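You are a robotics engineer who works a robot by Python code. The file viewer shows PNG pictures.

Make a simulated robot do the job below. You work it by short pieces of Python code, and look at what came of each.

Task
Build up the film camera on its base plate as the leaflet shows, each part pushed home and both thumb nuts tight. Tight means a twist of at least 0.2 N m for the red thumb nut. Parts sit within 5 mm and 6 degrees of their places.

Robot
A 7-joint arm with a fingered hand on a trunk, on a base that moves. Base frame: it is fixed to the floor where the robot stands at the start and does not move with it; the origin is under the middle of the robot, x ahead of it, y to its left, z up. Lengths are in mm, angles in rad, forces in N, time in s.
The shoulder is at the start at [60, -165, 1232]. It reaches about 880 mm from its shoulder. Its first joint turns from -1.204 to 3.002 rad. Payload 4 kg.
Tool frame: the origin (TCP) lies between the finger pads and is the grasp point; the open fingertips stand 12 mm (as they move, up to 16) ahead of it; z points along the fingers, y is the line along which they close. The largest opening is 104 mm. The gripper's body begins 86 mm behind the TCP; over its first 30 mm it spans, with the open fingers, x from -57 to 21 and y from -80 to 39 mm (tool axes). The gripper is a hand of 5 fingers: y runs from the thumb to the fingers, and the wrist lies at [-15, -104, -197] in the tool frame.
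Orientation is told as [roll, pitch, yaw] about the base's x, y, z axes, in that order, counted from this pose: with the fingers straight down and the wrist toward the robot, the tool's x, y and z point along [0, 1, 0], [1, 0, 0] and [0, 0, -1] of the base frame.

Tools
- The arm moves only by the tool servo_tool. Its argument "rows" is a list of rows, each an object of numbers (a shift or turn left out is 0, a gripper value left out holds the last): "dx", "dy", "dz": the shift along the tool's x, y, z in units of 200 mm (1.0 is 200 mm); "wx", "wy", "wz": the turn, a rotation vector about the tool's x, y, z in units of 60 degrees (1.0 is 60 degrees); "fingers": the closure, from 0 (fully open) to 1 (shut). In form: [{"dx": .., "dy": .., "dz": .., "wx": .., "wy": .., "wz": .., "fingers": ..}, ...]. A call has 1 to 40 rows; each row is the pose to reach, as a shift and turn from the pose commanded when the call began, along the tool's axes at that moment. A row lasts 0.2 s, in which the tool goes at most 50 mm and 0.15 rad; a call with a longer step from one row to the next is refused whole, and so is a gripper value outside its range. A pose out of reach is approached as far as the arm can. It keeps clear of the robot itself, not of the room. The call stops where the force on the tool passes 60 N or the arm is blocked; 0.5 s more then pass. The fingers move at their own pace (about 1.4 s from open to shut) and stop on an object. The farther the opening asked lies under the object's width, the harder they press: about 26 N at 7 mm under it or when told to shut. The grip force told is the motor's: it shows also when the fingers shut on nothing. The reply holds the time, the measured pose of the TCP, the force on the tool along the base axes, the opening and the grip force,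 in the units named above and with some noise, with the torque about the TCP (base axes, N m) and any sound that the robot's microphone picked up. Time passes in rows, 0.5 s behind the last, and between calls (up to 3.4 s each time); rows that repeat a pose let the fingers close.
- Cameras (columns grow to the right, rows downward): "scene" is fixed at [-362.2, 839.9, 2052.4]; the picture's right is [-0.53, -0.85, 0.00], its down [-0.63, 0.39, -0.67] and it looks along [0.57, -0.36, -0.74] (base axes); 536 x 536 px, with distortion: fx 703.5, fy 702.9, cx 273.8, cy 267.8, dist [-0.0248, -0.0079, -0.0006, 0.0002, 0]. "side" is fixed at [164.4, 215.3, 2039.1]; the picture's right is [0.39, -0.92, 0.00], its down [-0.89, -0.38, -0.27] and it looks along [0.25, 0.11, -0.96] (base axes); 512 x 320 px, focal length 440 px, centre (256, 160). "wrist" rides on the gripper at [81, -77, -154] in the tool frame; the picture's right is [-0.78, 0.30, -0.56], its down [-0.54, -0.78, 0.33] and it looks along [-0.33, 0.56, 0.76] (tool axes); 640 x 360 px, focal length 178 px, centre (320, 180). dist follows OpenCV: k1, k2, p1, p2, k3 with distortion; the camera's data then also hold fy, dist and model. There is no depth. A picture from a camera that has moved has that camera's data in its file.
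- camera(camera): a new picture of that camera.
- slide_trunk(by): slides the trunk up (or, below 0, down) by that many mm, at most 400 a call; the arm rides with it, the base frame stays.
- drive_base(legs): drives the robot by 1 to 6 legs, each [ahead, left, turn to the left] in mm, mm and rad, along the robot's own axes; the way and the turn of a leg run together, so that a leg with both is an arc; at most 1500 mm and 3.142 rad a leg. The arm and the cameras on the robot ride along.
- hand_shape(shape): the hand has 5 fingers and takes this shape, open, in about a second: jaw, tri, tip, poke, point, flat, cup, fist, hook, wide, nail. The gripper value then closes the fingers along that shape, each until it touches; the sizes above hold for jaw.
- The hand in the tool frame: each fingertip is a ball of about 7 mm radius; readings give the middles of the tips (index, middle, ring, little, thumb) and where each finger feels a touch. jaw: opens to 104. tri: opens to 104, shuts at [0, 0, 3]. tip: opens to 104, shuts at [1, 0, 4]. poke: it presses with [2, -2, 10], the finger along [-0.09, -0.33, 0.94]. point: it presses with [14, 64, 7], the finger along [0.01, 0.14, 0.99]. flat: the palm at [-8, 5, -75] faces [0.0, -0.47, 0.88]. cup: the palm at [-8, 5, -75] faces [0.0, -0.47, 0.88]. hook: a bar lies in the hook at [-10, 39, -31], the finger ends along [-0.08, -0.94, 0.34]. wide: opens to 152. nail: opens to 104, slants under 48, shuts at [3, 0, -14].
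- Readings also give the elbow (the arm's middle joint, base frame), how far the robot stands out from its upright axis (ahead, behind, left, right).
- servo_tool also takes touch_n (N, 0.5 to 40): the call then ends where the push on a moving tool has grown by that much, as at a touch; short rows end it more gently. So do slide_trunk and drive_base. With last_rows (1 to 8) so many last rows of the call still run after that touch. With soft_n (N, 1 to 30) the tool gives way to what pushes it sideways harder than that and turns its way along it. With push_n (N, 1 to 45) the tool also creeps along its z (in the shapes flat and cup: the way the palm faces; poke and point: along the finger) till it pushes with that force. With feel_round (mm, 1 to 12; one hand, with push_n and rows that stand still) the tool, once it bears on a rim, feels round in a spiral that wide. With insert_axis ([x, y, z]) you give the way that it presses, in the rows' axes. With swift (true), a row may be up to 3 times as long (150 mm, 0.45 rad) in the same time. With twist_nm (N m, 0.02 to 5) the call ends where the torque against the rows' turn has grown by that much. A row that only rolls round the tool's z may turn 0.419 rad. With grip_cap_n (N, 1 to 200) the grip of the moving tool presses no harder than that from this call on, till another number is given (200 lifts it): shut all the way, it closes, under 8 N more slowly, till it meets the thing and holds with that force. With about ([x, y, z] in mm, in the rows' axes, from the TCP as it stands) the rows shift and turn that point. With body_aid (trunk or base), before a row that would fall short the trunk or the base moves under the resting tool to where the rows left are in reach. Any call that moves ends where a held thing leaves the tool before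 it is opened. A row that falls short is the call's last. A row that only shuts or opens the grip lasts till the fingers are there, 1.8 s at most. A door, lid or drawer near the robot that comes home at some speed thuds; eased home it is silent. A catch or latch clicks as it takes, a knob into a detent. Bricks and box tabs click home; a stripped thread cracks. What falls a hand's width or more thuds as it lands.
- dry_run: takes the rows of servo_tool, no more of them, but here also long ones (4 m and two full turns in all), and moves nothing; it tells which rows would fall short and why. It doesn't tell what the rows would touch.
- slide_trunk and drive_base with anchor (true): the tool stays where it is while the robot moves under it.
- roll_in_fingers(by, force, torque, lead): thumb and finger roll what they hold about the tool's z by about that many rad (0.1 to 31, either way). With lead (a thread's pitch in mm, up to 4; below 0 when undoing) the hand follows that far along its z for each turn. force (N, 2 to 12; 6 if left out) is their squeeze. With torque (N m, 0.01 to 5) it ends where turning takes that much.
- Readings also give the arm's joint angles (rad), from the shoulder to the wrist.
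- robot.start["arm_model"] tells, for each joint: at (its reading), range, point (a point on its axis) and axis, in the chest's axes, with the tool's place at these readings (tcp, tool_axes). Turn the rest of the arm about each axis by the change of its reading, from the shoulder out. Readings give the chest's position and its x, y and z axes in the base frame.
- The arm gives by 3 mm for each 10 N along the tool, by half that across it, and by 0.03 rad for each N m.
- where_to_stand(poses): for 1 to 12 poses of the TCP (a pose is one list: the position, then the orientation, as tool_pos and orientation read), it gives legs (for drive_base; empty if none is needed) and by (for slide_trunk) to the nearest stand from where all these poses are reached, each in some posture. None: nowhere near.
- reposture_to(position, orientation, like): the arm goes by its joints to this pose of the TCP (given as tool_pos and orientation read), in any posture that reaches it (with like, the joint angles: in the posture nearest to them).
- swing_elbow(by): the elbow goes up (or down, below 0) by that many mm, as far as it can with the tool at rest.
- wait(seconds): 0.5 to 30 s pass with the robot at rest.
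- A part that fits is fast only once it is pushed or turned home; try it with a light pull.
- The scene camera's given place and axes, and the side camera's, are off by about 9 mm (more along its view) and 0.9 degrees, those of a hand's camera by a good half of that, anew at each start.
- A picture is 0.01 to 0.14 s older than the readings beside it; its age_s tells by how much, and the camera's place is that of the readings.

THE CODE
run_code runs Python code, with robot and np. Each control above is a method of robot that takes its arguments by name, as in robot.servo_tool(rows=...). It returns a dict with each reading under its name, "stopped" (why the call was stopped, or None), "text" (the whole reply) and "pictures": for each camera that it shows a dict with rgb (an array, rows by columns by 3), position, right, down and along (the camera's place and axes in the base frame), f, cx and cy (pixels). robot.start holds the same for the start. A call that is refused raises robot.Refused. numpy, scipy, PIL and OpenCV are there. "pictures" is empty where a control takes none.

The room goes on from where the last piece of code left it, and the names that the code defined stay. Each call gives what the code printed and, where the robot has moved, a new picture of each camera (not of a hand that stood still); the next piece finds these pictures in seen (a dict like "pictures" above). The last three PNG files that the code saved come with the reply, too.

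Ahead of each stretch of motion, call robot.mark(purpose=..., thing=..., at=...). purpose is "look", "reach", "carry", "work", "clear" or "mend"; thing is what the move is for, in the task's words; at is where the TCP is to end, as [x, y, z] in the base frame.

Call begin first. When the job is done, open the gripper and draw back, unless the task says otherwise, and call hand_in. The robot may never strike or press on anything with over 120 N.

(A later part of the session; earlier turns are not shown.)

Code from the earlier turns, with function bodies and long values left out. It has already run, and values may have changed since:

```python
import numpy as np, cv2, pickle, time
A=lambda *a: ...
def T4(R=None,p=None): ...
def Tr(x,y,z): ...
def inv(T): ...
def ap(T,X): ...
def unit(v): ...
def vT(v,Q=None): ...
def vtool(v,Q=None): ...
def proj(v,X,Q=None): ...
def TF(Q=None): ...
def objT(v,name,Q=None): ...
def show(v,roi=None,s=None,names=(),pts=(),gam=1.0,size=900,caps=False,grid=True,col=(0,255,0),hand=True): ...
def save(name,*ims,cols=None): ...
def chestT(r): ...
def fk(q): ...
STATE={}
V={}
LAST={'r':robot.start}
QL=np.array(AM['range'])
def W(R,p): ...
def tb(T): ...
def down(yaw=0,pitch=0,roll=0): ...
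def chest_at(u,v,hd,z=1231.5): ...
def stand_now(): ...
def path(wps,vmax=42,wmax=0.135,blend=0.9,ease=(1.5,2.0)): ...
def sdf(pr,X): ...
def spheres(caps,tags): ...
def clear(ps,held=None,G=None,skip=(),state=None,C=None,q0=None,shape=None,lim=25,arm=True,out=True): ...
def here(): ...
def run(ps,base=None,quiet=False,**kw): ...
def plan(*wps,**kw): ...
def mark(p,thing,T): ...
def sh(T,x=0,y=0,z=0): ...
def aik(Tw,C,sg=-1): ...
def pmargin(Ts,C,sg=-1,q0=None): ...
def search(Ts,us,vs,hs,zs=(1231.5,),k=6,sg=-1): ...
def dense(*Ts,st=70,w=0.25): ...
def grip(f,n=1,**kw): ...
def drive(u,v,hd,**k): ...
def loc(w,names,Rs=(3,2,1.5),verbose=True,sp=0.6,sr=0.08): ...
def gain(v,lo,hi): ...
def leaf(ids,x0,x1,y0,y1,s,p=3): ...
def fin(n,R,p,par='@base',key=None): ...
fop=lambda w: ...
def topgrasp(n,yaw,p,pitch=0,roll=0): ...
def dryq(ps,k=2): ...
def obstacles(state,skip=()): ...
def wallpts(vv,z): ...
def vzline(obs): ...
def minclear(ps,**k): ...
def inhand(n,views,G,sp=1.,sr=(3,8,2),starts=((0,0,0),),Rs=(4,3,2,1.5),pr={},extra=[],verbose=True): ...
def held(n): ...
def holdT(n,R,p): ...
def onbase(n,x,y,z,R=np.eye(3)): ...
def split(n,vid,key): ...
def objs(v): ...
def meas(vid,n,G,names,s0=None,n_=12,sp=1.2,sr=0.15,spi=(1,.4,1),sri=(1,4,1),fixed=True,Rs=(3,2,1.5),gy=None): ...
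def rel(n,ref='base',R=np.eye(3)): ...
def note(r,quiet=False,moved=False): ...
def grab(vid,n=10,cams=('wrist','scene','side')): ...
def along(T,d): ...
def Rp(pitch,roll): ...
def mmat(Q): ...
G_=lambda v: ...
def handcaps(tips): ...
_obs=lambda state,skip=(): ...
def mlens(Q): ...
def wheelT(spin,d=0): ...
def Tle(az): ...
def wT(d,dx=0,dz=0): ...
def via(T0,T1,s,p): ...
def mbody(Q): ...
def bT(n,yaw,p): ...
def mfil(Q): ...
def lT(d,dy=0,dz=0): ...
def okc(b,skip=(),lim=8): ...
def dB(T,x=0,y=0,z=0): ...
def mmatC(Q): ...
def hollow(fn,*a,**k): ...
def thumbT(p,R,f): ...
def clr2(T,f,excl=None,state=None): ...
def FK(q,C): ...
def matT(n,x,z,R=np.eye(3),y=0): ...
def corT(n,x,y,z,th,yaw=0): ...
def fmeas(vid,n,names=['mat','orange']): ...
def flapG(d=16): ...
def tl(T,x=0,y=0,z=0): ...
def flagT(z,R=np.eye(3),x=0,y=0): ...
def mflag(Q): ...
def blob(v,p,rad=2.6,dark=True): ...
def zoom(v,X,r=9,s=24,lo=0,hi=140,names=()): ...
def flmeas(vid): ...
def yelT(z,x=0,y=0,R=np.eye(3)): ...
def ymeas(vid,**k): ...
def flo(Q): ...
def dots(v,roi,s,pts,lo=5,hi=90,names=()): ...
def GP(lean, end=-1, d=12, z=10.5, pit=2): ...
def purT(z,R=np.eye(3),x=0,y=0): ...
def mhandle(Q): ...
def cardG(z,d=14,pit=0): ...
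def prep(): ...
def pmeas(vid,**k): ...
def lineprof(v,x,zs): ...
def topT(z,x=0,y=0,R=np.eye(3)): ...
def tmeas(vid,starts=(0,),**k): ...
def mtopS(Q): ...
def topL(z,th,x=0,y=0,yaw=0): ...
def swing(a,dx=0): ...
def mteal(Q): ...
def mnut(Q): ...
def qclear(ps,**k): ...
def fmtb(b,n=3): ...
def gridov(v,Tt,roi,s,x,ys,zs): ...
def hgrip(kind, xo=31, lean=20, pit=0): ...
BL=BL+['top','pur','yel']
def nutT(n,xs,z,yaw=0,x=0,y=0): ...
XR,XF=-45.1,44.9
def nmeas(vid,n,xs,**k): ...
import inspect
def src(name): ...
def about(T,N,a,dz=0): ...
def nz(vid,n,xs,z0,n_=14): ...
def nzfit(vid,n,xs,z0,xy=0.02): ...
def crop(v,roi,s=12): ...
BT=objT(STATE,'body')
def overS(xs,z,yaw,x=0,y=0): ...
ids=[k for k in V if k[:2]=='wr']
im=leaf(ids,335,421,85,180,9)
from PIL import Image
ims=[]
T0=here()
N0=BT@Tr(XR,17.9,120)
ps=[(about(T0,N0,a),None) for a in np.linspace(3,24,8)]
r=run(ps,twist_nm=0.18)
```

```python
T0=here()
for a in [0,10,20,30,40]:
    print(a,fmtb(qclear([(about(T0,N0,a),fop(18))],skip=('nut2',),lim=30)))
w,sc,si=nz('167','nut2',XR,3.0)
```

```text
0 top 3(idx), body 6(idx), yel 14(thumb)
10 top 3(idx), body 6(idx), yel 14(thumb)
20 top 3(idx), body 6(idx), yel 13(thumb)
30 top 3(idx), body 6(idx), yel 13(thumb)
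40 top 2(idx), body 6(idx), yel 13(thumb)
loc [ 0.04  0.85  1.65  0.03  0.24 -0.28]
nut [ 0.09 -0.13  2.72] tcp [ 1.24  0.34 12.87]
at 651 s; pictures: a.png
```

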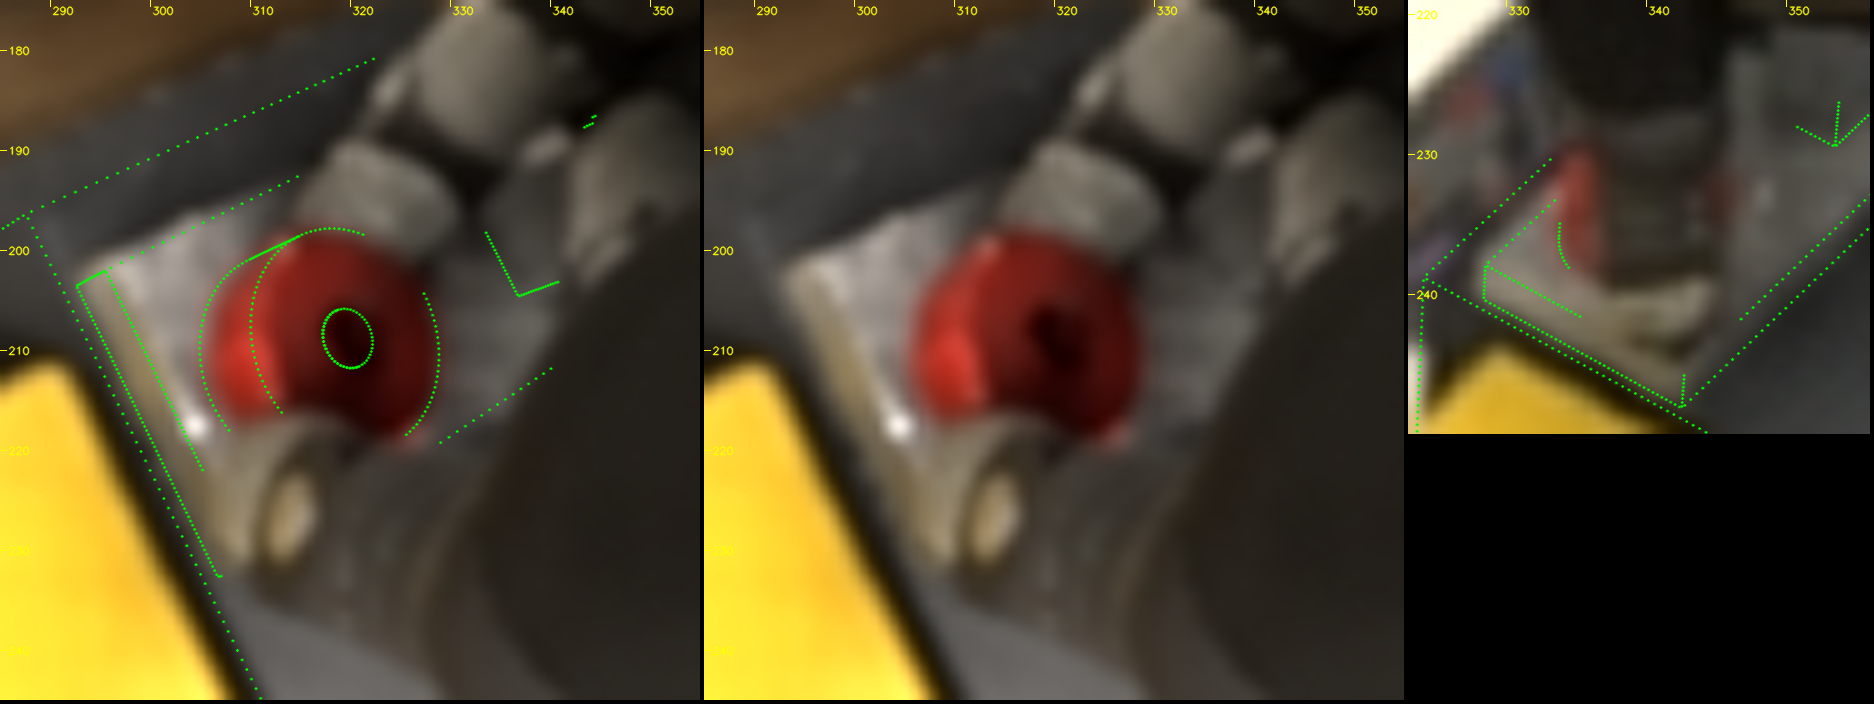

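```python
T0=here()
ps=[(T0,1.0)]+[(about(T0,N0,a),1.0) for a in np.linspace(2.5,20,8)]
mark('work','rear red thumb nut',ps[-1][0])
r=run(ps,twist_nm=0.14,grip_cap_n=200)
print(r['text'])
```

```text
t 653.2 stop:None | tcp [-42.9  14.2 197.9] F [1.5 1.5 1.4] M [ 0.05 -0.09  0.23] open 14.8 grip 25.8 {'touch': [[0.5, 10.7, 4.4], None, None, None, [0.5, -12.3, 3.0]]}
t: 653.2
tool_pos: [422.6, 213.0, 1061.0]
orientation: [0.003, -0.004, -0.963]
force: [1.9, -0.9, 1.4]
ft_torque: [-0.07, -0.08, 0.23]
opening: 14.8
grasp_force: 25.8
shape: tip
fingertips: [[0.9, 14.9, 4.3], [-8.5, -2.1, -58.1], [-25.0, -4.6, -65.6], [-37.9, -5.1, -70.2], [-1.8, -17.6, 2.4]]
touch: [[0.5, 10.7, 4.4], -, -, -, [0.5, -12.3, 3.0]]
joint angles: [1.941, 0.312, -2.03, 1.922, 1.592, -1.761, 2.822]
elbow: [400.7, 1.7, 1385.4]
joints allow a turn about the tool's z of: [0.698, -2.094]
trunk travel left (down, up): [-770.0, 140.0]
robot x, y, heading: [-32.9, 106.5, 0.352]
stands out: [495.0, 240.0, 240.0, 324.0]
chest position: [-27.7, 109.8, 1276.5]
chest axes: [[0.9382, 0.3461, -0.0029], [-0.3461, 0.9382, 0.0016], [0.0033, -0.0005, 1.0]]
at 653 s; pictures: scene, wrist, side
```

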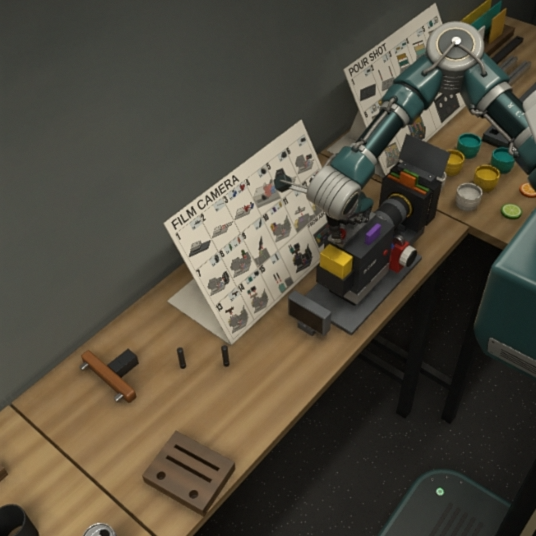

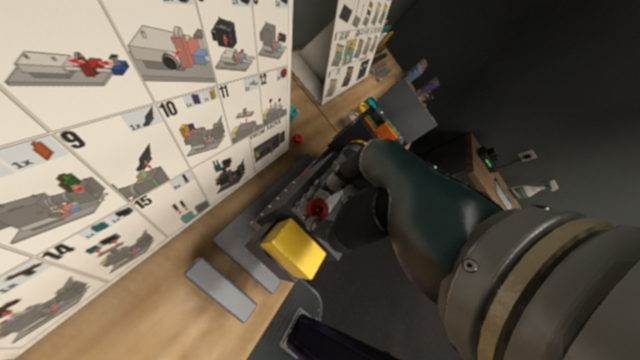

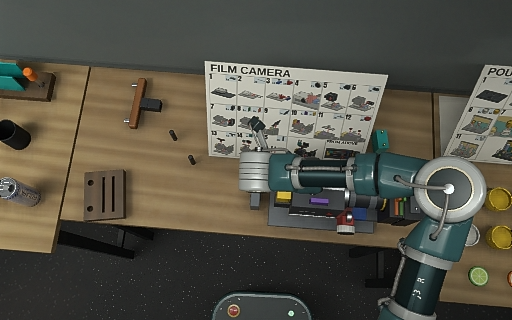

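```python
for i in range(3):
    r=note(robot.wait(seconds=0.5)); print(r['ft_torque'],r.get('mean force'),r['force'])
```

```text
t 653.7 stop:None | tcp [-42.5  13.4 197.6] F [0.7 1.1 1.6] M [ 0.05 -0.02  0.22] open 14.8 grip 25.9 {'mean force': [2.34, -0.68, 1.9], 'touch': [[0.3, 10.6, 3.7], None, None, None, [-0.5, -11.5, 2.9]]}
[0.0, -0.05, 0.22] [2.34, -0.68, 1.9] [1.3, -0.3, 1.6]
t 654.2 stop:None | tcp [-42.   13.6 197.6] F [1.5 1.8 3.3] M [ 0.01 -0.01  0.28] open 14.8 grip 26.1 {'mean force': [1.96, -0.43, 1.21], 'touch': [[-0.6, 11.3, 4.1], None, None, None, [-0.1, -11.6, 2.4]]}
[-0.01, -0.01, 0.28] [1.96, -0.43, 1.21] [2.2, -0.9, 3.3]
t 654.7 stop:None | tcp [-42.   13.6 197.6] F [0.7 1.  2.1] M [ 0.04 -0.04  0.25] open 14.8 grip 25.6 {'mean force': [2.49, 0.25, 1.47], 'touch': [[-0.7, 10.8, 4.3], None, None, None, [-0.6, -11.7, 2.5]]}
[-0.03, -0.05, 0.25] [2.49, 0.25, 1.47] [1.2, -0.3, 2.1]
at 655 s; pictures: scene, wrist, side
```

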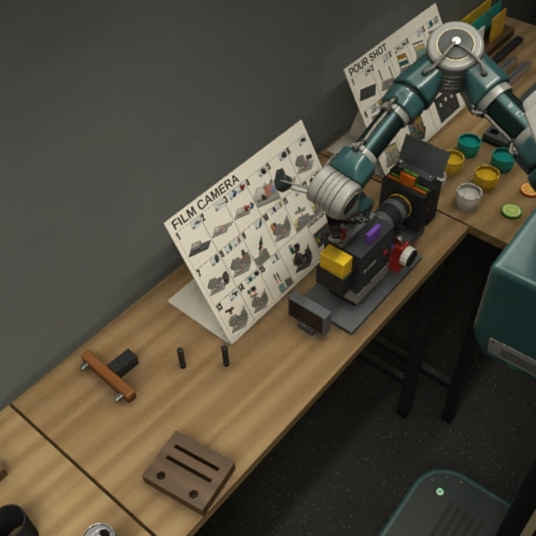

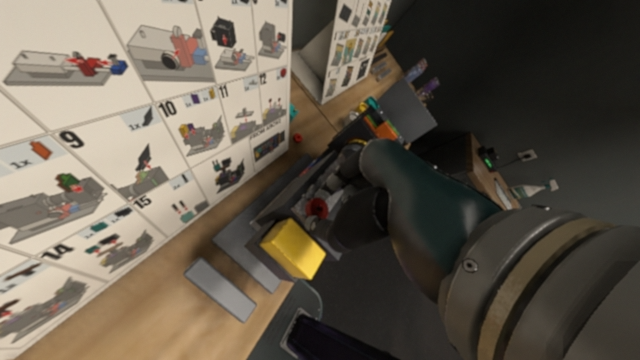

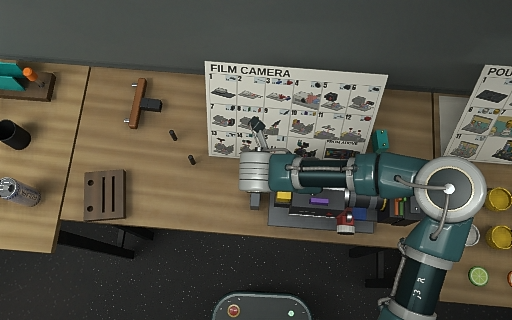

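```python
fin('nut2',np.eye(3),(XR,17.9,115.8+2.8),par='@body',key='nut2F')
print(tb(objT(STATE,'nut1'))[:3,3],stand_now())
C=chestT(LAST['r']) if callable(chestT) else None
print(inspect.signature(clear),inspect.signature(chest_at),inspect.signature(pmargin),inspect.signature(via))
for yaw in [100,110,122,135,150]:
  for roll in [0,-3,-8]:
    T=topgrasp('nut1',yaw,(0,0,12),0,roll); 
    b=qclear([(sh(T,z=z),fop(34)) for z in (60,40,20,0)],skip=('nut1','bench','table'),lim=16)
    print(yaw,roll,np.round(pmargin([T],C)[0] if isinstance(pmargin([T],C),tuple) else pmargin([T],C),2),fmtb(b))
```

```text
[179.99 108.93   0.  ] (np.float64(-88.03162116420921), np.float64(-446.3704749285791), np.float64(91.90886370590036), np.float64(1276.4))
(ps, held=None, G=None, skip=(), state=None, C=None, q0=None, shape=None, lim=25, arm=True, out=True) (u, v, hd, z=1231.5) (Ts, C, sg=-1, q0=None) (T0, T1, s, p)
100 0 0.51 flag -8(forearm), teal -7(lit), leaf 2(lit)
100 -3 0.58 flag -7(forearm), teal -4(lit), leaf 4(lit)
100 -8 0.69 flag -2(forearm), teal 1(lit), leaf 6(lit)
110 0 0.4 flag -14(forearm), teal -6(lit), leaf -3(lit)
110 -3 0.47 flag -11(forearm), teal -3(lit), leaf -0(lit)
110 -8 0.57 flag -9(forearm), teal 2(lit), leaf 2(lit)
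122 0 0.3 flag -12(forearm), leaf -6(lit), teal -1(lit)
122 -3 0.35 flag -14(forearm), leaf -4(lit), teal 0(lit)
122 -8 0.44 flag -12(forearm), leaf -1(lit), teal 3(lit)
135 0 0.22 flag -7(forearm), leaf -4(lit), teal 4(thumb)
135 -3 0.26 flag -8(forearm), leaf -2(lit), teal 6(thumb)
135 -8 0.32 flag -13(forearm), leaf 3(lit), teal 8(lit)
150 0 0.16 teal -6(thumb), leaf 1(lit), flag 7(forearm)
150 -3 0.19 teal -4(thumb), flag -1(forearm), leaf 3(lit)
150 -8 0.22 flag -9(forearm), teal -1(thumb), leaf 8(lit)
at 655 s; pictures: none, as the robot has not moved
```

```python
res=[]
for yaw in list(range(-180,180,10)):
  for pitch in [-8,0,8]:
    for roll in [-12,-6,0,6,12]:
        T=topgrasp('nut1',yaw,(0,0,12),pitch,roll)
        b=qclear([(tl(T,0,0,-z),fop(34)) for z in (50,25,0)],skip=('nut1','bench','table'),lim=30,arm=False)
        res.append((min([v[0] for v in b.values()]+[30]),yaw,pitch,roll,fmtb(b)))
res.sort(reverse=True)
for x in res[:25]: print(x[1:4],round(pmargin([topgrasp('nut1',x[1],(0,0,12),x[2],x[3])],C),2),x[4])
```

```text
(140, 8, -12) 0.08 teal 5(lit), leaf 8(lit), mat 15(idx)
(-120, -8, -12) 0.42 mat 5(lit), leaf 5(thumb), teal 11(thumb)
(-60, -8, -6) 0.59 teal 5(idx), leaf 8(cam), mat 10(wrist)
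(130, 0, -12) 0.41 leaf 4(lit), mat 5(palm), teal 8(lit)
(100, 0, -12) 0.78 teal 4(lit), mat 8(palm), leaf 8(lit)
(110, 0, -12) 0.64 leaf 4(lit), teal 6(lit), mat 7(palm)
(140, 0, -12) 0.32 mat 4(idx), leaf 9(lit), teal 9(thumb)
(110, 8, -12) 0.45 teal 4(lit), mat 10(palm), leaf 10(lit)
(100, 8, -12) 0.61 teal 3(lit), mat 9(palm), leaf 12(idx)
(130, 8, -12) 0.18 teal 3(lit), leaf 6(lit), mat 13(idx)
(120, 8, -12) 0.31 teal 3(lit), leaf 7(lit), mat 11(idx)
(-60, 0, -6) 0.56 body 3(wjoint), mat 5(palm), top 5(wjoint)
(140, 0, -6) 0.26 leaf 3(lit), teal 5(thumb), mat 13(idx)
(120, 0, -12) 0.52 leaf 2(lit), mat 5(idx), teal 6(lit)
(140, 8, -6) 0.02 leaf 2(lit), teal 4(lit), base 16(idx)
(90, 8, -12) 0.77 teal 2(lit), mat 3(palm), leaf 10(idx)
(140, -8, -6) 0.5 mat 2(idx), leaf 4(lit), teal 8(thumb)
(-70, -8, 0) 0.59 mat 2(palm), orange 9(palm), leaf 11(cam)
(150, 0, -12) 0.24 teal 2(thumb), mat 5(idx), base 11(idx)
(150, -8, -6) 0.46 mat 1(idx), teal 3(thumb), orange 7(idx)
(150, -8, 0) 0.41 teal 1(thumb), leaf 2(lit), mat 6(idx)
(-130, -8, -12) 0.38 leaf 1(wjoint), mat 3(lit), teal 5(thumb)
(150, 8, -12) -0.01 teal 0(thumb), leaf 10(lit), base 14(idx)
(-110, -8, -6) 0.44 mat 0(lit), leaf 2(strut), green 11(palm)
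(110, 0, -6) 0.53 teal -0(lit), leaf 1(lit), stand 18(idx)
at 655 s; pictures: none, as the robot has not moved
```

```python
def capdraw(v,T,tips,roi,s=8,which=None):
    im=np.array(show(v,roi,s=s)); x0,y0=roi[:2]
    for i,(a,b,ra,rb) in enumerate(handcaps(tips)):
        if which is not None and i not in which: continue
        for p,rad in ((a,ra),(b,rb)):
            X=ap(T,p); uv=np.ravel(proj(v,X[None]))[:2]; d=(inv(vT(v))@np.r_[X,1])[2]; f=v['r']['f'] if 'f' in v.get('r',{}) else None
            uv2=np.ravel(proj(v,(X+vT(v)[:3,0]*rad)[None]))[:2]; R=np.linalg.norm(uv2-uv)*s
            cv2.circle(im,(int((uv[0]-x0)*s),int((uv[1]-y0)*s)),int(R),[(0,255,0),(255,255,0),(255,0,255)][(i//2)%3],1)
    return im
import cv2
cand=[]
for k,v in V.items():
    if k[:2] not in('sc','si') or 'r' not in v: continue
    if v['r'].get('shape') not in('tip','tri','nail'): continue
    w=V.get('wr'+k[2:])
    if w is None: continue
    T=vtool(w); d=unit(vT(v)[:3,3]-T[:3,3]); dt=T[:3,:3].T@d
    cand.append((k,v['r']['shape'],np.round(dt,2)))
cand.sort(key=lambda c:c[2][0])
for c in cand[:14]: print(c)
cand.sort(key=lambda c:-c[2][1])
for c in cand[:8]: print(c)
```

```text
('si68', 'tri', array([-0.98,  0.18, -0.12]))
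('si140', 'nail', array([-0.97,  0.13, -0.21]))
('si141', 'nail', array([-0.97,  0.12, -0.21]))
('si139', 'nail', array([-0.95,  0.14, -0.26]))
('si8', 'tri', array([-0.94, -0.27, -0.2 ]))
('si6', 'tri', array([-0.92, -0.34, -0.21]))
('si9', 'tri', array([-0.9 , -0.36, -0.25]))
('sc35', 'tri', array([-0.9 ,  0.14, -0.41]))
('sc37', 'tri', array([-0.89,  0.14, -0.43]))
('sc6', 'tri', array([-0.88,  0.37, -0.28]))
('si35', 'tri', array([-0.88, -0.47, -0.07]))
('si37', 'tri', array([-0.88, -0.46, -0.1 ]))
('sc8', 'tri', array([-0.87,  0.42, -0.28]))
('sc9', 'tri', array([-0.87,  0.36, -0.33]))
('si87', 'tri', array([-0.13,  0.99, -0.1 ]))
('si88', 'tri', array([-0.12,  0.99, -0.11]))
('si89', 'tri', array([-0.13,  0.98, -0.17]))
('si90', 'tri', array([-0.13,  0.98, -0.17]))
('si91', 'tri', array([-0.13,  0.98, -0.16]))
('si86', 'tri', array([-0.1 ,  0.98, -0.16]))
('si85', 'tri', array([-0.06,  0.97, -0.24]))
('sc85', 'tri', array([0.16, 0.97, 0.18]))
at 655 s; pictures: none, as the robot has not moved
```

```python
ims=[]
for k in ['si140','si139','si68','sc35']:
    v=V[k]; w=V['wr'+k[2:]]; T=vtool(w); tips=np.array(v['r']['fingertips']); print(k,tips[1:4].tolist(),v['r']['opening'])
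    c=np.ravel(proj(v,ap(T,A(-30,0,-45))[None]))[:2]; h=30 if k[:2]=='si' else 36
    roi=(int(c[0]-h),int(c[1]-h),int(c[0]+h),int(c[1]+h)); s=8 if h==30 else 7
    g=gain(v,0,170)
    ims.append(show(g,roi,s=s)); im=capdraw(g,T,tips,roi,s,which=[8,9,10,11])
    for t in tips:
        uv=np.ravel(proj(v,ap(T,t)[None]))[:2]; cv2.circle(im,(int((uv[0]-roi[0])*s),int((uv[1]-roi[1])*s)),3,(255,0,0),-1)
    ims.append(im)
print([type(i) for i in ims[:2]])
save('a.png',*ims,cols=4)
```

```text
si140 [[-7.7, -3.4, -56.8], [-25.1, -4.8, -63.8], [-36.8, -6.0, -70.1]] 35.0
si139 [[-7.7, -3.4, -56.8], [-25.1, -4.8, -63.8], [-36.8, -6.0, -70.1]] 35.0
si68 [[-9.3, 22.4, 4.5], [-25.8, -5.7, -65.4], [-37.0, -6.3, -70.8]] 31.8
sc35 [[-9.2, 24.3, 3.6], [-24.7, -6.6, -55.2], [-35.6, -7.5, -61.6]] 35.6
[<class 'numpy.ndarray'>, <class 'numpy.ndarray'>]
at 655 s; pictures: a.png
```

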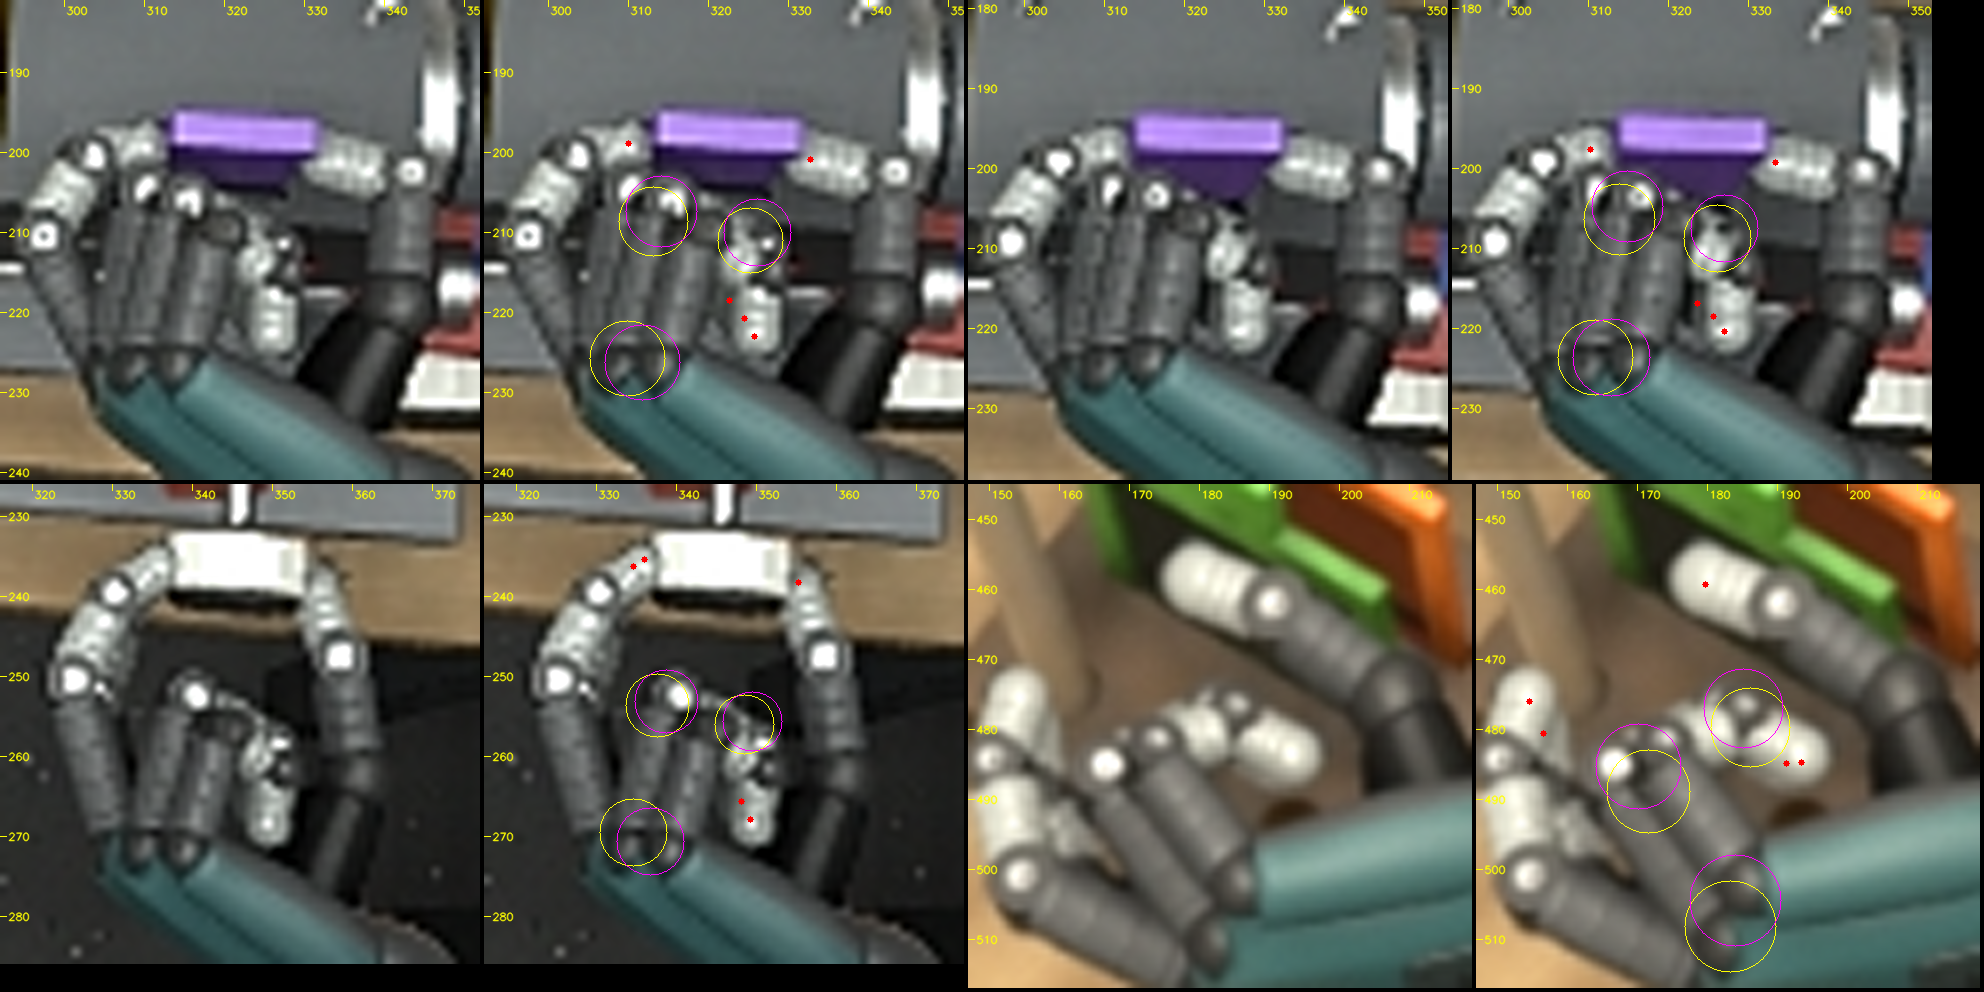

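```python
_hc_old=handcaps
CUR={1:(A(-10,30,-76),A(-9,23,-31),A(-8.5,-2,-35),8.5),2:(A(-28,26,-79),A(-27,16,-36),A(-26,-7,-42),8.3),3:(A(-45,20,-82),A(-42,10.5,-45),A(-39,-7,-50),7.8)}
def handcaps(tips):
    c=_hc_old(tips); tips=np.array(tips,float)
    for i in (1,2,3):
        if tips[i][2]<-40:
            k,a,b,r_=CUR[i]; c[4+2*i]=(k,a,10,r_); c[5+2*i]=(a,b,r_,r_-.3)
    return c
res=[]
for yaw in list(range(-180,180,10)):
  for pitch in [-6,0,6]:
    for roll in [-12,-6,0,6]:
        T=topgrasp('nut1',yaw,(0,0,12),pitch,roll)
        b=qclear([(tl(T,0,0,-z),fop(32)) for z in (50,25,0)],skip=('nut1','bench','table'),lim=30,arm=False)
        res.append((min([v[0] for v in b.values()]+[30]),yaw,pitch,roll,fmtb(b)))
res.sort(reverse=True)
for x in res[:25]: print(x[1:4],round(pmargin([topgrasp('nut1',x[1],(0,0,12),x[2],x[3])],C),2),x[4])
```

```text
(130, 6, -12) 0.24 teal 10(lit), mat 10(idx), leaf 13(lit)
(120, 6, -12) 0.36 teal 10(lit), mat 10(palm), leaf 16(lit)
(110, 6, -12) 0.5 teal 9(lit), mat 10(palm), leaf 15(idx)
(140, 6, -12) 0.14 teal 8(thumb), leaf 12(lit), mat 13(idx)
(100, 0, -12) 0.78 mat 8(palm), teal 9(lit), leaf 12(idx)
(100, 6, -12) 0.65 teal 7(lit), mat 9(palm), leaf 13(idx)
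(120, 0, -6) 0.42 leaf 7(lit), teal 7(lit), mat 16(idx)
(110, 0, -12) 0.64 mat 7(palm), teal 11(lit), orange 12(palm)
(130, 6, -6) 0.16 teal 6(lit), leaf 8(lit), base 19(idx)
(110, 0, -6) 0.53 teal 5(lit), leaf 9(lit), stand 18(idx)
(120, 0, -12) 0.52 mat 5(idx), orange 11(idx), leaf 12(lit)
(140, -6, -6) 0.44 mat 5(idx), leaf 6(lit), teal 7(thumb)
(130, 0, -12) 0.41 mat 5(palm), leaf 10(lit), green 11(idx)
(120, 6, -6) 0.27 teal 5(lit), leaf 11(lit), stand 22(idx)
(140, 0, -6) 0.26 teal 5(thumb), leaf 5(lit), mat 13(idx)
(130, 0, -6) 0.33 leaf 5(lit), teal 10(ring), mat 15(idx)
(-60, -6, -6) 0.59 teal 5(idx), mat 9(palm), leaf 10(cam)
(140, 6, -6) 0.08 teal 4(thumb), leaf 6(lit), base 16(idx)
(110, -6, -6) 0.66 leaf 4(lit), teal 8(lit), flag 12(cam)
(-130, -6, -6) 0.25 mat 4(lit), leaf 6(thumb), teal 9(thumb)
(140, 0, -12) 0.32 mat 4(idx), teal 9(thumb), leaf 11(lit)
(100, 0, -6) 0.65 teal 3(lit), leaf 11(idx), stand 16(idx)
(110, 6, -6) 0.39 teal 3(lit), leaf 15(lit), stand 19(idx)
(-120, -6, -12) 0.42 leaf 3(wjoint), mat 9(lit), teal 11(thumb)
(-60, 0, -6) 0.56 body 3(wjoint), mat 5(palm), top 5(wjoint)
at 655 s; pictures: none, as the robot has not moved
```

```python
def armclear(T,C,names=('flag','mat','orange','green','body','top','pur','leaf','leaf2'),mmin=0.1,step=3,pr=True):
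    q,m,et=aik(T,C); ob=[(n,p) for n,p in obstacles(STATE) if n in names] ; out=[]
    for j in np.where(m>mmin)[0][::step]:
        p=ap(C,fk(q[j])[1]); x,r_,g=spheres([(p[1],p[3],65,60),(p[3],p[5],55,44)],['uparm','forearm'])
        d=min((float((sdf(pr_,x)-r_).min()),n) for n,pr_ in ob); out.append((m[j],d[0],d[1],et[j],q[j]))
        if pr: print('  m %.2f clr %.0f %s elbow %s q %s'%(m[j],d[0],d[1],np.round(et[j]),np.round(q[j],2)))
    return out
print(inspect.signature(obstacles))
Tg=topgrasp('nut1',115,(0,0,12),1,-9)
print(fmtb(qclear([(tl(Tg,0,0,-z),fop(32)) for z in (120,80,50,25,0)],skip=('nut1','bench','table'),lim=30,arm=False)))
for u,v,z in [(-88,-446,1276),(-88,-446,1380),(-30,-430,1276),(0,-428,1330)]:
    print(u,v,z); armclear(Tg,chest_at(u,v,92,z),step=2)
r155=V['wr156']['r']; print(r155['joint angles'],ap(inv(TF()),A(*r155['elbow'])),tb(vtool(V['wr156'])))
print(LAST['r']['joint angles'],ap(inv(TF()),A(*LAST['r']['elbow'])))
```

```text
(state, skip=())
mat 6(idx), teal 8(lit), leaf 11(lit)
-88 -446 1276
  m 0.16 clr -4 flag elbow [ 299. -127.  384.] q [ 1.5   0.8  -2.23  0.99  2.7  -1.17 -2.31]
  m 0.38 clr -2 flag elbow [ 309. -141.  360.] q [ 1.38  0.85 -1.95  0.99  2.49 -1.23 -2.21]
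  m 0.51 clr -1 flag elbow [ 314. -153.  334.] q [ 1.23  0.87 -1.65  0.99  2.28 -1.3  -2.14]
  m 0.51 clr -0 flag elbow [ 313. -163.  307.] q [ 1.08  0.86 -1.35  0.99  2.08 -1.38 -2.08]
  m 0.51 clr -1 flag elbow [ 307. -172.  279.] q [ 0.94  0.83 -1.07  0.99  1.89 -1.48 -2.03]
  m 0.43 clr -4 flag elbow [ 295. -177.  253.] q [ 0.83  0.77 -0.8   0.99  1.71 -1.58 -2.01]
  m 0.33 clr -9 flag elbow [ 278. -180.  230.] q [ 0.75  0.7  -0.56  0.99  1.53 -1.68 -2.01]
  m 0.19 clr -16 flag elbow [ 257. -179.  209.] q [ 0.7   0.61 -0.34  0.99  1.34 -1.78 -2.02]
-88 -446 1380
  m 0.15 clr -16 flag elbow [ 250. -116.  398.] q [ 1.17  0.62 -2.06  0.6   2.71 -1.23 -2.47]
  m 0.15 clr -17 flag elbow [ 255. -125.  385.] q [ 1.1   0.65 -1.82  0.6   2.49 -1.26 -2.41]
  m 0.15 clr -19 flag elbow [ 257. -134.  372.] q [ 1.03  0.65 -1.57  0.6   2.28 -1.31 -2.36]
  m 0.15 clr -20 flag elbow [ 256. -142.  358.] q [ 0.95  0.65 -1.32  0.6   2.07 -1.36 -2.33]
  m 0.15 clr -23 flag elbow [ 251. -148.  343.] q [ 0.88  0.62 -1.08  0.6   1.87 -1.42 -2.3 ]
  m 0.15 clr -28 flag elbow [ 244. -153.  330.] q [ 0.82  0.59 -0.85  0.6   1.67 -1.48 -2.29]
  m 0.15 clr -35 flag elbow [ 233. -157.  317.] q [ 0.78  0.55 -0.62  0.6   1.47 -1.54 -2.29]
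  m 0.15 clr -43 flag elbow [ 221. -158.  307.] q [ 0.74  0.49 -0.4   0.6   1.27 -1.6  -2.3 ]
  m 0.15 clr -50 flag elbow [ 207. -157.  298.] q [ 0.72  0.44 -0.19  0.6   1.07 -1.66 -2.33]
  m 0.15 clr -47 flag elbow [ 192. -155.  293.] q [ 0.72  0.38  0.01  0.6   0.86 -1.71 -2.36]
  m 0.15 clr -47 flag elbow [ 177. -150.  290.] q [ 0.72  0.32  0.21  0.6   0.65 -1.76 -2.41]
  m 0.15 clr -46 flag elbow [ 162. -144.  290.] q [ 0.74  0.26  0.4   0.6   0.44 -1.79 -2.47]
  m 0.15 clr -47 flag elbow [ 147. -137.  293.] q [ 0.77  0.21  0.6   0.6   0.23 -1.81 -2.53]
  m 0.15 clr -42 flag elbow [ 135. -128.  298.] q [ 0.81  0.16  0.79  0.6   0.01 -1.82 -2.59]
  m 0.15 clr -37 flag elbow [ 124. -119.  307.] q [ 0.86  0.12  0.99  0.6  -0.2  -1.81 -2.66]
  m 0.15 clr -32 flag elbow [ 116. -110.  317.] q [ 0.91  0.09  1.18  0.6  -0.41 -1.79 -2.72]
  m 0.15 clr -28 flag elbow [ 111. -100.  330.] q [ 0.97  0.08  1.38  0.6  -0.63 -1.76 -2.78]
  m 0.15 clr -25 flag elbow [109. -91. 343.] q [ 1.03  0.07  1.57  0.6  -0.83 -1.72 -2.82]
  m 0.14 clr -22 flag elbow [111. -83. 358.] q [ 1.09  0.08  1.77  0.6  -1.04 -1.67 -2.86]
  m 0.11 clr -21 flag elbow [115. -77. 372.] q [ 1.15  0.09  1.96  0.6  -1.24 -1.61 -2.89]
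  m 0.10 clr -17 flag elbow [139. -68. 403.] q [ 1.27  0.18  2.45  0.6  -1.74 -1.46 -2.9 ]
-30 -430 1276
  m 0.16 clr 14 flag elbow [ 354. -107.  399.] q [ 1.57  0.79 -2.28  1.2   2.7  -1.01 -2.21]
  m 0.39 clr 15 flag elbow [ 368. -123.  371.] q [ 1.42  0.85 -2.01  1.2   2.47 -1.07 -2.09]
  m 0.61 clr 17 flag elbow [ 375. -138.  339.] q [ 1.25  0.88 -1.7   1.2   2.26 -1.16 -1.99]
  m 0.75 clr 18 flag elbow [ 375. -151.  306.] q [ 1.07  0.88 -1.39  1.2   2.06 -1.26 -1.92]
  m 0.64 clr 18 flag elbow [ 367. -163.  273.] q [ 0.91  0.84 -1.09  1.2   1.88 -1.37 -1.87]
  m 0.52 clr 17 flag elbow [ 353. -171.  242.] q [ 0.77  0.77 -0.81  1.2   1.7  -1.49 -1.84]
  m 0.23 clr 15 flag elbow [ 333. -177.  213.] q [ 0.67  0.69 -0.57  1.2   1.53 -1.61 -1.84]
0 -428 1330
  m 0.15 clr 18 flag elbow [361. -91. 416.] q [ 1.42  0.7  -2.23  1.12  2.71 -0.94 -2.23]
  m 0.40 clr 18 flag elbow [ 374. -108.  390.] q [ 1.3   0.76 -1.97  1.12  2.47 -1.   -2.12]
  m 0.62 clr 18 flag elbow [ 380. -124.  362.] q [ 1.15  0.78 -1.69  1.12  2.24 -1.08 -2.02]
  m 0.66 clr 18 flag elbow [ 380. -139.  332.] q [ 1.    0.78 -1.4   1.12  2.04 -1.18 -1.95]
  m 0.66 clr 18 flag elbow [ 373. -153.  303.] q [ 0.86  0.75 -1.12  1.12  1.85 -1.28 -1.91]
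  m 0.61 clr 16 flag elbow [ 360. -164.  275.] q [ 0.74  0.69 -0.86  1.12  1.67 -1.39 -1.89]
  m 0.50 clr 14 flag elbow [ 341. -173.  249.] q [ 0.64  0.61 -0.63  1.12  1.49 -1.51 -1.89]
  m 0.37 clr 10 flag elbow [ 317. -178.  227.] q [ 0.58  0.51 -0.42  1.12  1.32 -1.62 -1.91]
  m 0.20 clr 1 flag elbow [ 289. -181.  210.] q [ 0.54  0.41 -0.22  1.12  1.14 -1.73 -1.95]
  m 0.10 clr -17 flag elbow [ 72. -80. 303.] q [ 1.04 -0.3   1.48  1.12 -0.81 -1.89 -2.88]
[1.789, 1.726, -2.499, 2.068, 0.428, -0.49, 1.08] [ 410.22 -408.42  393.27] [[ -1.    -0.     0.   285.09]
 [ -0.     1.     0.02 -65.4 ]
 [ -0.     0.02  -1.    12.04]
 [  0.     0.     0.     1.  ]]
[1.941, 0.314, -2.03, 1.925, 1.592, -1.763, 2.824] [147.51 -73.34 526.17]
at 655 s; pictures: none, as the robot has not moved
```

```python
def overR(xs,z,yaw,roll=0,pitch=0): return BT@T4(down(yaw,pitch,roll),(xs,17.9,115.8+z))
Tg=topgrasp('nut1',115,(0,0,12),1,-8)
print(fmtb(qclear([(tl(Tg,0,0,-z),fop(32)) for z in (120,80,50,25,0)],skip=('nut1','bench','table'),lim=30,arm=False)))
print(fmtb(qclear([(sh(Tg,z=z),fop(32)) for z in (220,160,120,80,50,25,0)],skip=('nut1','bench','table'),lim=30,arm=False)))
for yaw in [80,60,40,20,0,-20,-40,-60,-80]:
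    print(yaw,fmtb(qclear([(overR(XF,17,yaw),fop(24))],lim=30,arm=False)))
Tup=sh(Tg,z=215,y=10)
seq=dense(Tg,Tup,overR(XF,60,70,-8),overR(XF,20,60,-8),overR(XF,15,20),overR(XF,14,-55))
R=search(seq,[-40,-25,-10,10],[-425,-440,-460],[92],[1231,1276,1330,1380],k=10)
```

```text
teal 8(lit), mat 9(idx), leaf 11(lit)
teal 8(lit), leaf 11(lit), stand 20(idx)
80 top 2(idx), body 9(idx), lens 28(thumb)
60 top 4(idx), body 9(idx), lens 27(thumb)
40 top 6(idx), body 9(idx), lens 29(thumb)
20 top 6(idx), body 9(idx)
0 top 6(idx), body 9(idx), pur 24(thumb)
-20 top 6(idx), body 9(idx), pur 19(thumb)
-40 top 6(idx), body 9(idx), pur 19(thumb)
-60 top 6(idx), body 9(idx), pur 25(thumb)
-80 top 2(thumb), body 9(idx), lens 29(idx)
0.35 u10 v-460 h92 z1380 | 0.33 u-10 v-460 h92 z1380 | 0.32 u-25 v-460 h92 z1380 | 0.31 u-40 v-460 h92 z1380 | 0.30 u10 v-460 h92 z1330 | 0.29 u10 v-440 h92 z1380 | 0.28 u-10 v-460 h92 z1330 | 0.28 u10 v-460 h92 z1231 | 0.27 u10 v-460 h92 z1276 | 0.27 u-25 v-460 h92 z1330
at 655 s; pictures: none, as the robot has not moved
```

```python
for u,v,z in [(-10,-440,1276),(0,-445,1276),(10,-455,1276),(0,-445,1330)]:
    Cc=chest_at(u,v,92,z); m=pmargin(seq,Cc); tr=pmargin.tr
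    o=armclear(Tg,Cc,step=2,pr=False,mmin=0.3)
    print(u,v,z,round(m,2),'min clr',np.round([x[1] for x in o]))
    print('   ',[round(t[1],2) for t in tr])
    print('   ',np.round(tr[-1][0],2),np.round(tr[len(tr)//2][0],2))
print(QL)
```

```text
-10 -440 1276 0.19 min clr [17. 18. 19. 19. 18.]
    [np.float64(0.7), np.float64(0.64), np.float64(0.56), np.float64(0.58), np.float64(0.58), np.float64(0.47), np.float64(0.31), np.float64(0.26), np.float64(0.23), np.float64(0.21), np.float64(0.19), np.float64(0.19), np.float64(0.2), np.float64(0.25), np.float64(0.21), np.float64(0.24)]
    [ 2.23  0.23 -2.33  2.08  1.58 -1.36  2.63] [ 2.12  0.86 -2.25  2.29  1.04 -0.75  1.01]
0 -445 1276 0.22 min clr [17. 19. 20. 20. 19.]
    [np.float64(0.71), np.float64(0.64), np.float64(0.57), np.float64(0.58), np.float64(0.6), np.float64(0.48), np.float64(0.33), np.float64(0.28), np.float64(0.25), np.float64(0.23), np.float64(0.22), np.float64(0.22), np.float64(0.22), np.float64(0.27), np.float64(0.23), np.float64(0.25)]
    [ 2.22  0.2  -2.32  2.05  1.6  -1.36  2.62] [ 2.09  0.83 -2.22  2.26  1.04 -0.76  1.02]
10 -455 1276 0.26 min clr [17. 19. 20. 20. 19. 17.]
    [np.float64(0.71), np.float64(0.64), np.float64(0.57), np.float64(0.58), np.float64(0.62), np.float64(0.52), np.float64(0.37), np.float64(0.32), np.float64(0.29), np.float64(0.27), np.float64(0.26), np.float64(0.27), np.float64(0.3), np.float64(0.28), np.float64(0.31), np.float64(0.33)]
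    [ 2.13  0.23 -2.23  2.    1.55 -1.46  2.6 ] [ 2.06  0.8  -2.19  2.22  1.05 -0.76  1.02]
0 -445 1330 0.24 min clr [14. 14. 14. 13. 12.  9.  5.]
    [np.float64(0.71), np.float64(0.69), np.float64(0.63), np.float64(0.64), np.float64(0.63), np.float64(0.49), np.float64(0.34), np.float64(0.3), np.float64(0.27), np.float64(0.25), np.float64(0.24), np.float64(0.25), np.float64(0.25), np.float64(0.29), np.float64(0.32), np.float64(0.26)]
    [ 2.03  0.22 -2.3   2.03  1.44 -1.41  2.71] [ 1.93  0.81 -2.24  2.24  0.81 -0.74  1.14]
[[-1.15  2.97]
 [-0.4   2.57]
 [-2.57  2.57]
 [ 0.03  2.51]
 [-2.86  2.86]
 [-2.01  2.01]
 [-3.    3.  ]]
at 655 s; pictures: none, as the robot has not moved
```

```python
T0=here()
Ta=about(T0,N0,0); Tb=overR(XR,34,-58); Tc=W(T4(down(15),(-25,35,280))) if False else TF()@T4(down(15),(-25,35,280))
ps=[(T0,fop(29))]+path([(T0,fop(29)),(Tb,fop(32),9),(Tc,fop(32),30)])
print(fmtb(qclear(ps,skip=('nut2',),lim=14)),dryq(ps,1))
for p in ps[:6]: print(np.round(tb(p[0])[:3,3]),fmtb(qclear([p],lim=10)))
```

```text
top -1(idx), body 8(idx), yel 12(thumb) OK
[-42.  14. 198.] top -1(idx), nut2 1(thumb), body 8(idx)
[-42.  14. 200.] top 1(idx), nut2 2(thumb)
[-43.  14. 208.] nut2 4(thumb), top 6(idx)
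[-43.  15. 216.] nut2 9(idx)
[-42.  16. 224.] 
[-41.  18. 230.]
at 655 s; pictures: scene, wrist, side
```

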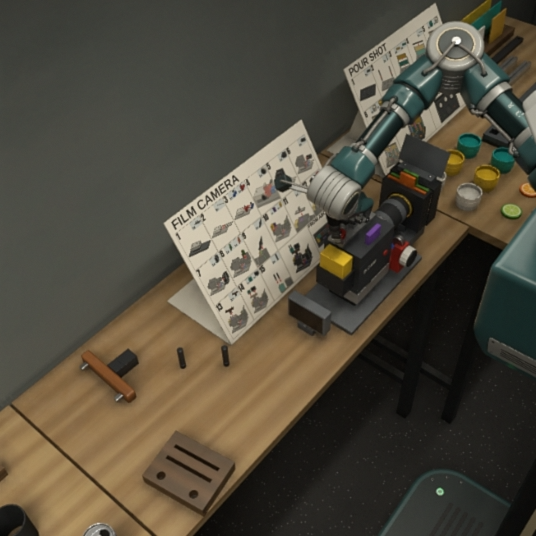

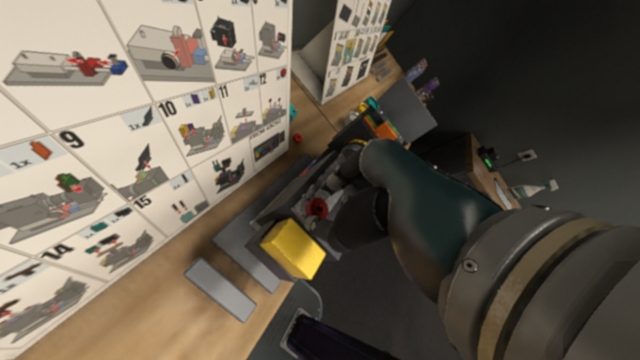

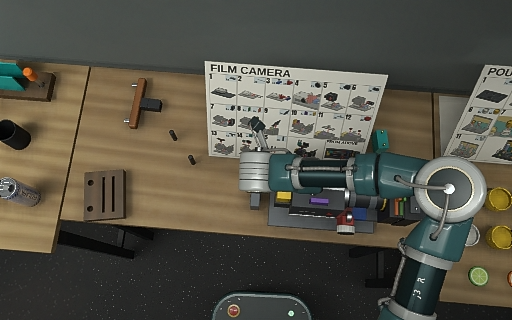

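```python
mark('clear','rear red thumb nut',Tc)
grip(fop(28))
T0=here()
ps=path([(T0,fop(28)),(overR(XR,24,-72),fop(30),6),(overR(XR,42,-52),fop(32),14),(Tc,fop(32),30)])
r=run(ps)
mark('reach','second red thumb nut',sh(Tc,x=103,y=-9))
drive(15,-455,92)
w,sc,si=grab('168',10); loc(w,BL+['mat','orange','flag'],sp=3,sr=0.3)
print(np.round(tb(here())[:3,3],1))
save('a.png',show(w,s=2,names=['nut1','nut2','teal','mat','body','top','leaf']))
```

```text
t 656.2 stop:None | tcp [-42.1  13.6 197. ] F [-0.5  0.9 -0.5] M [-0.05  0.02  0.04] open 29.4 grip 0.0 {'mean force': [0.98, 0.26, 0.92], 'touch': [[-4.5, 36.0, -18.5], None, None, None, None]}
t 659.8 stop:None | tcp [-27.4  35.4 281.6] F [0.2 0.3 0. ] M [ 0.02 -0.03  0.02] open 30.5 grip 0.0 
t 661.7 stop:None | tcp [ 75.4  27.7 281.6] F [ 0.6 -0.2  0. ] M [0.   0.01 0.  ] open 30.5 grip 0.0 
stand [  14.7 -455.2   91.9 1274.8]
loc [ 0.28  0.05  0.65 -0.02  0.12 -0.27]
[ 75.1  27.7 281. ]
at 662 s; pictures: scene, wrist, side, a.png
```

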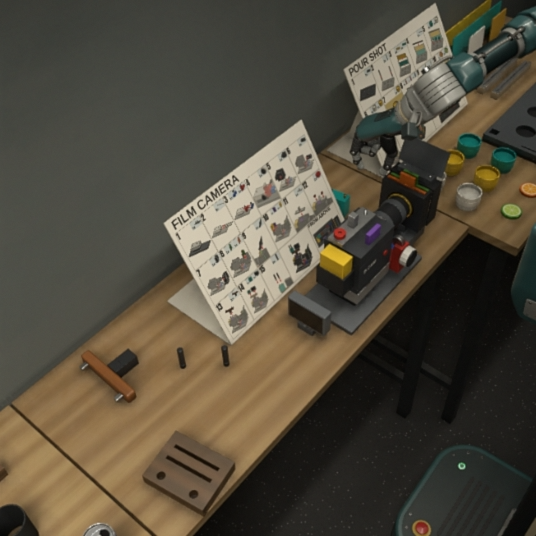

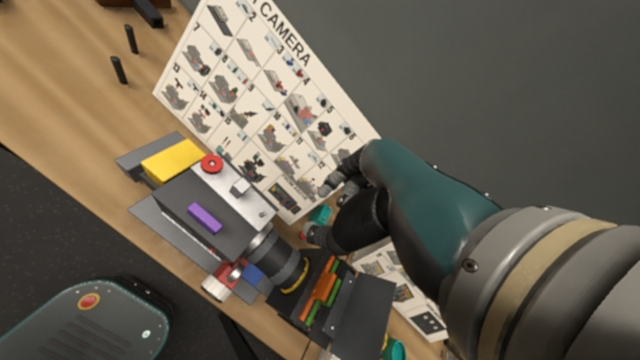

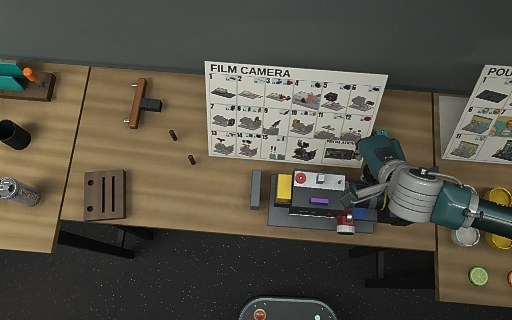

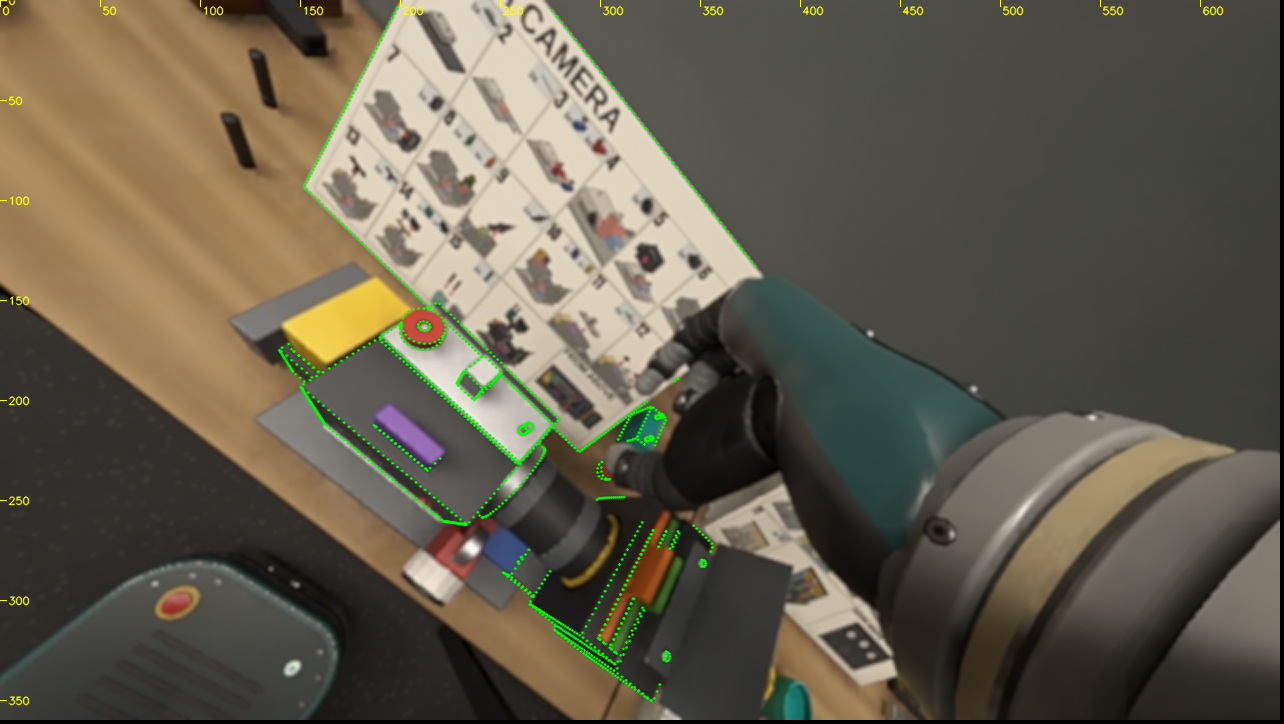

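```python
C=chestT(LAST['r'])
Tpre=sh(Tg,z=45)
W1=TF()@T4(down(70,0,-4),(160,105,240)); W2=sh(Tg,z=130,y=4)
ps=plan((W1,fop(32)),(W2,fop(32),30),(Tpre,fop(32),22))
print(len(ps),fmtb(qclear(ps,skip=('nut1',),lim=30)),dryq(ps,1))
print(np.round(clear.qs[-1],2))
```

```text
19 mat 20(idx), leaf 22(lit), flag 23(forearm) OK
[ 1.4   0.79 -1.79  1.2   2.31 -1.17 -1.88]
at 662 s; pictures: scene, wrist, side
```

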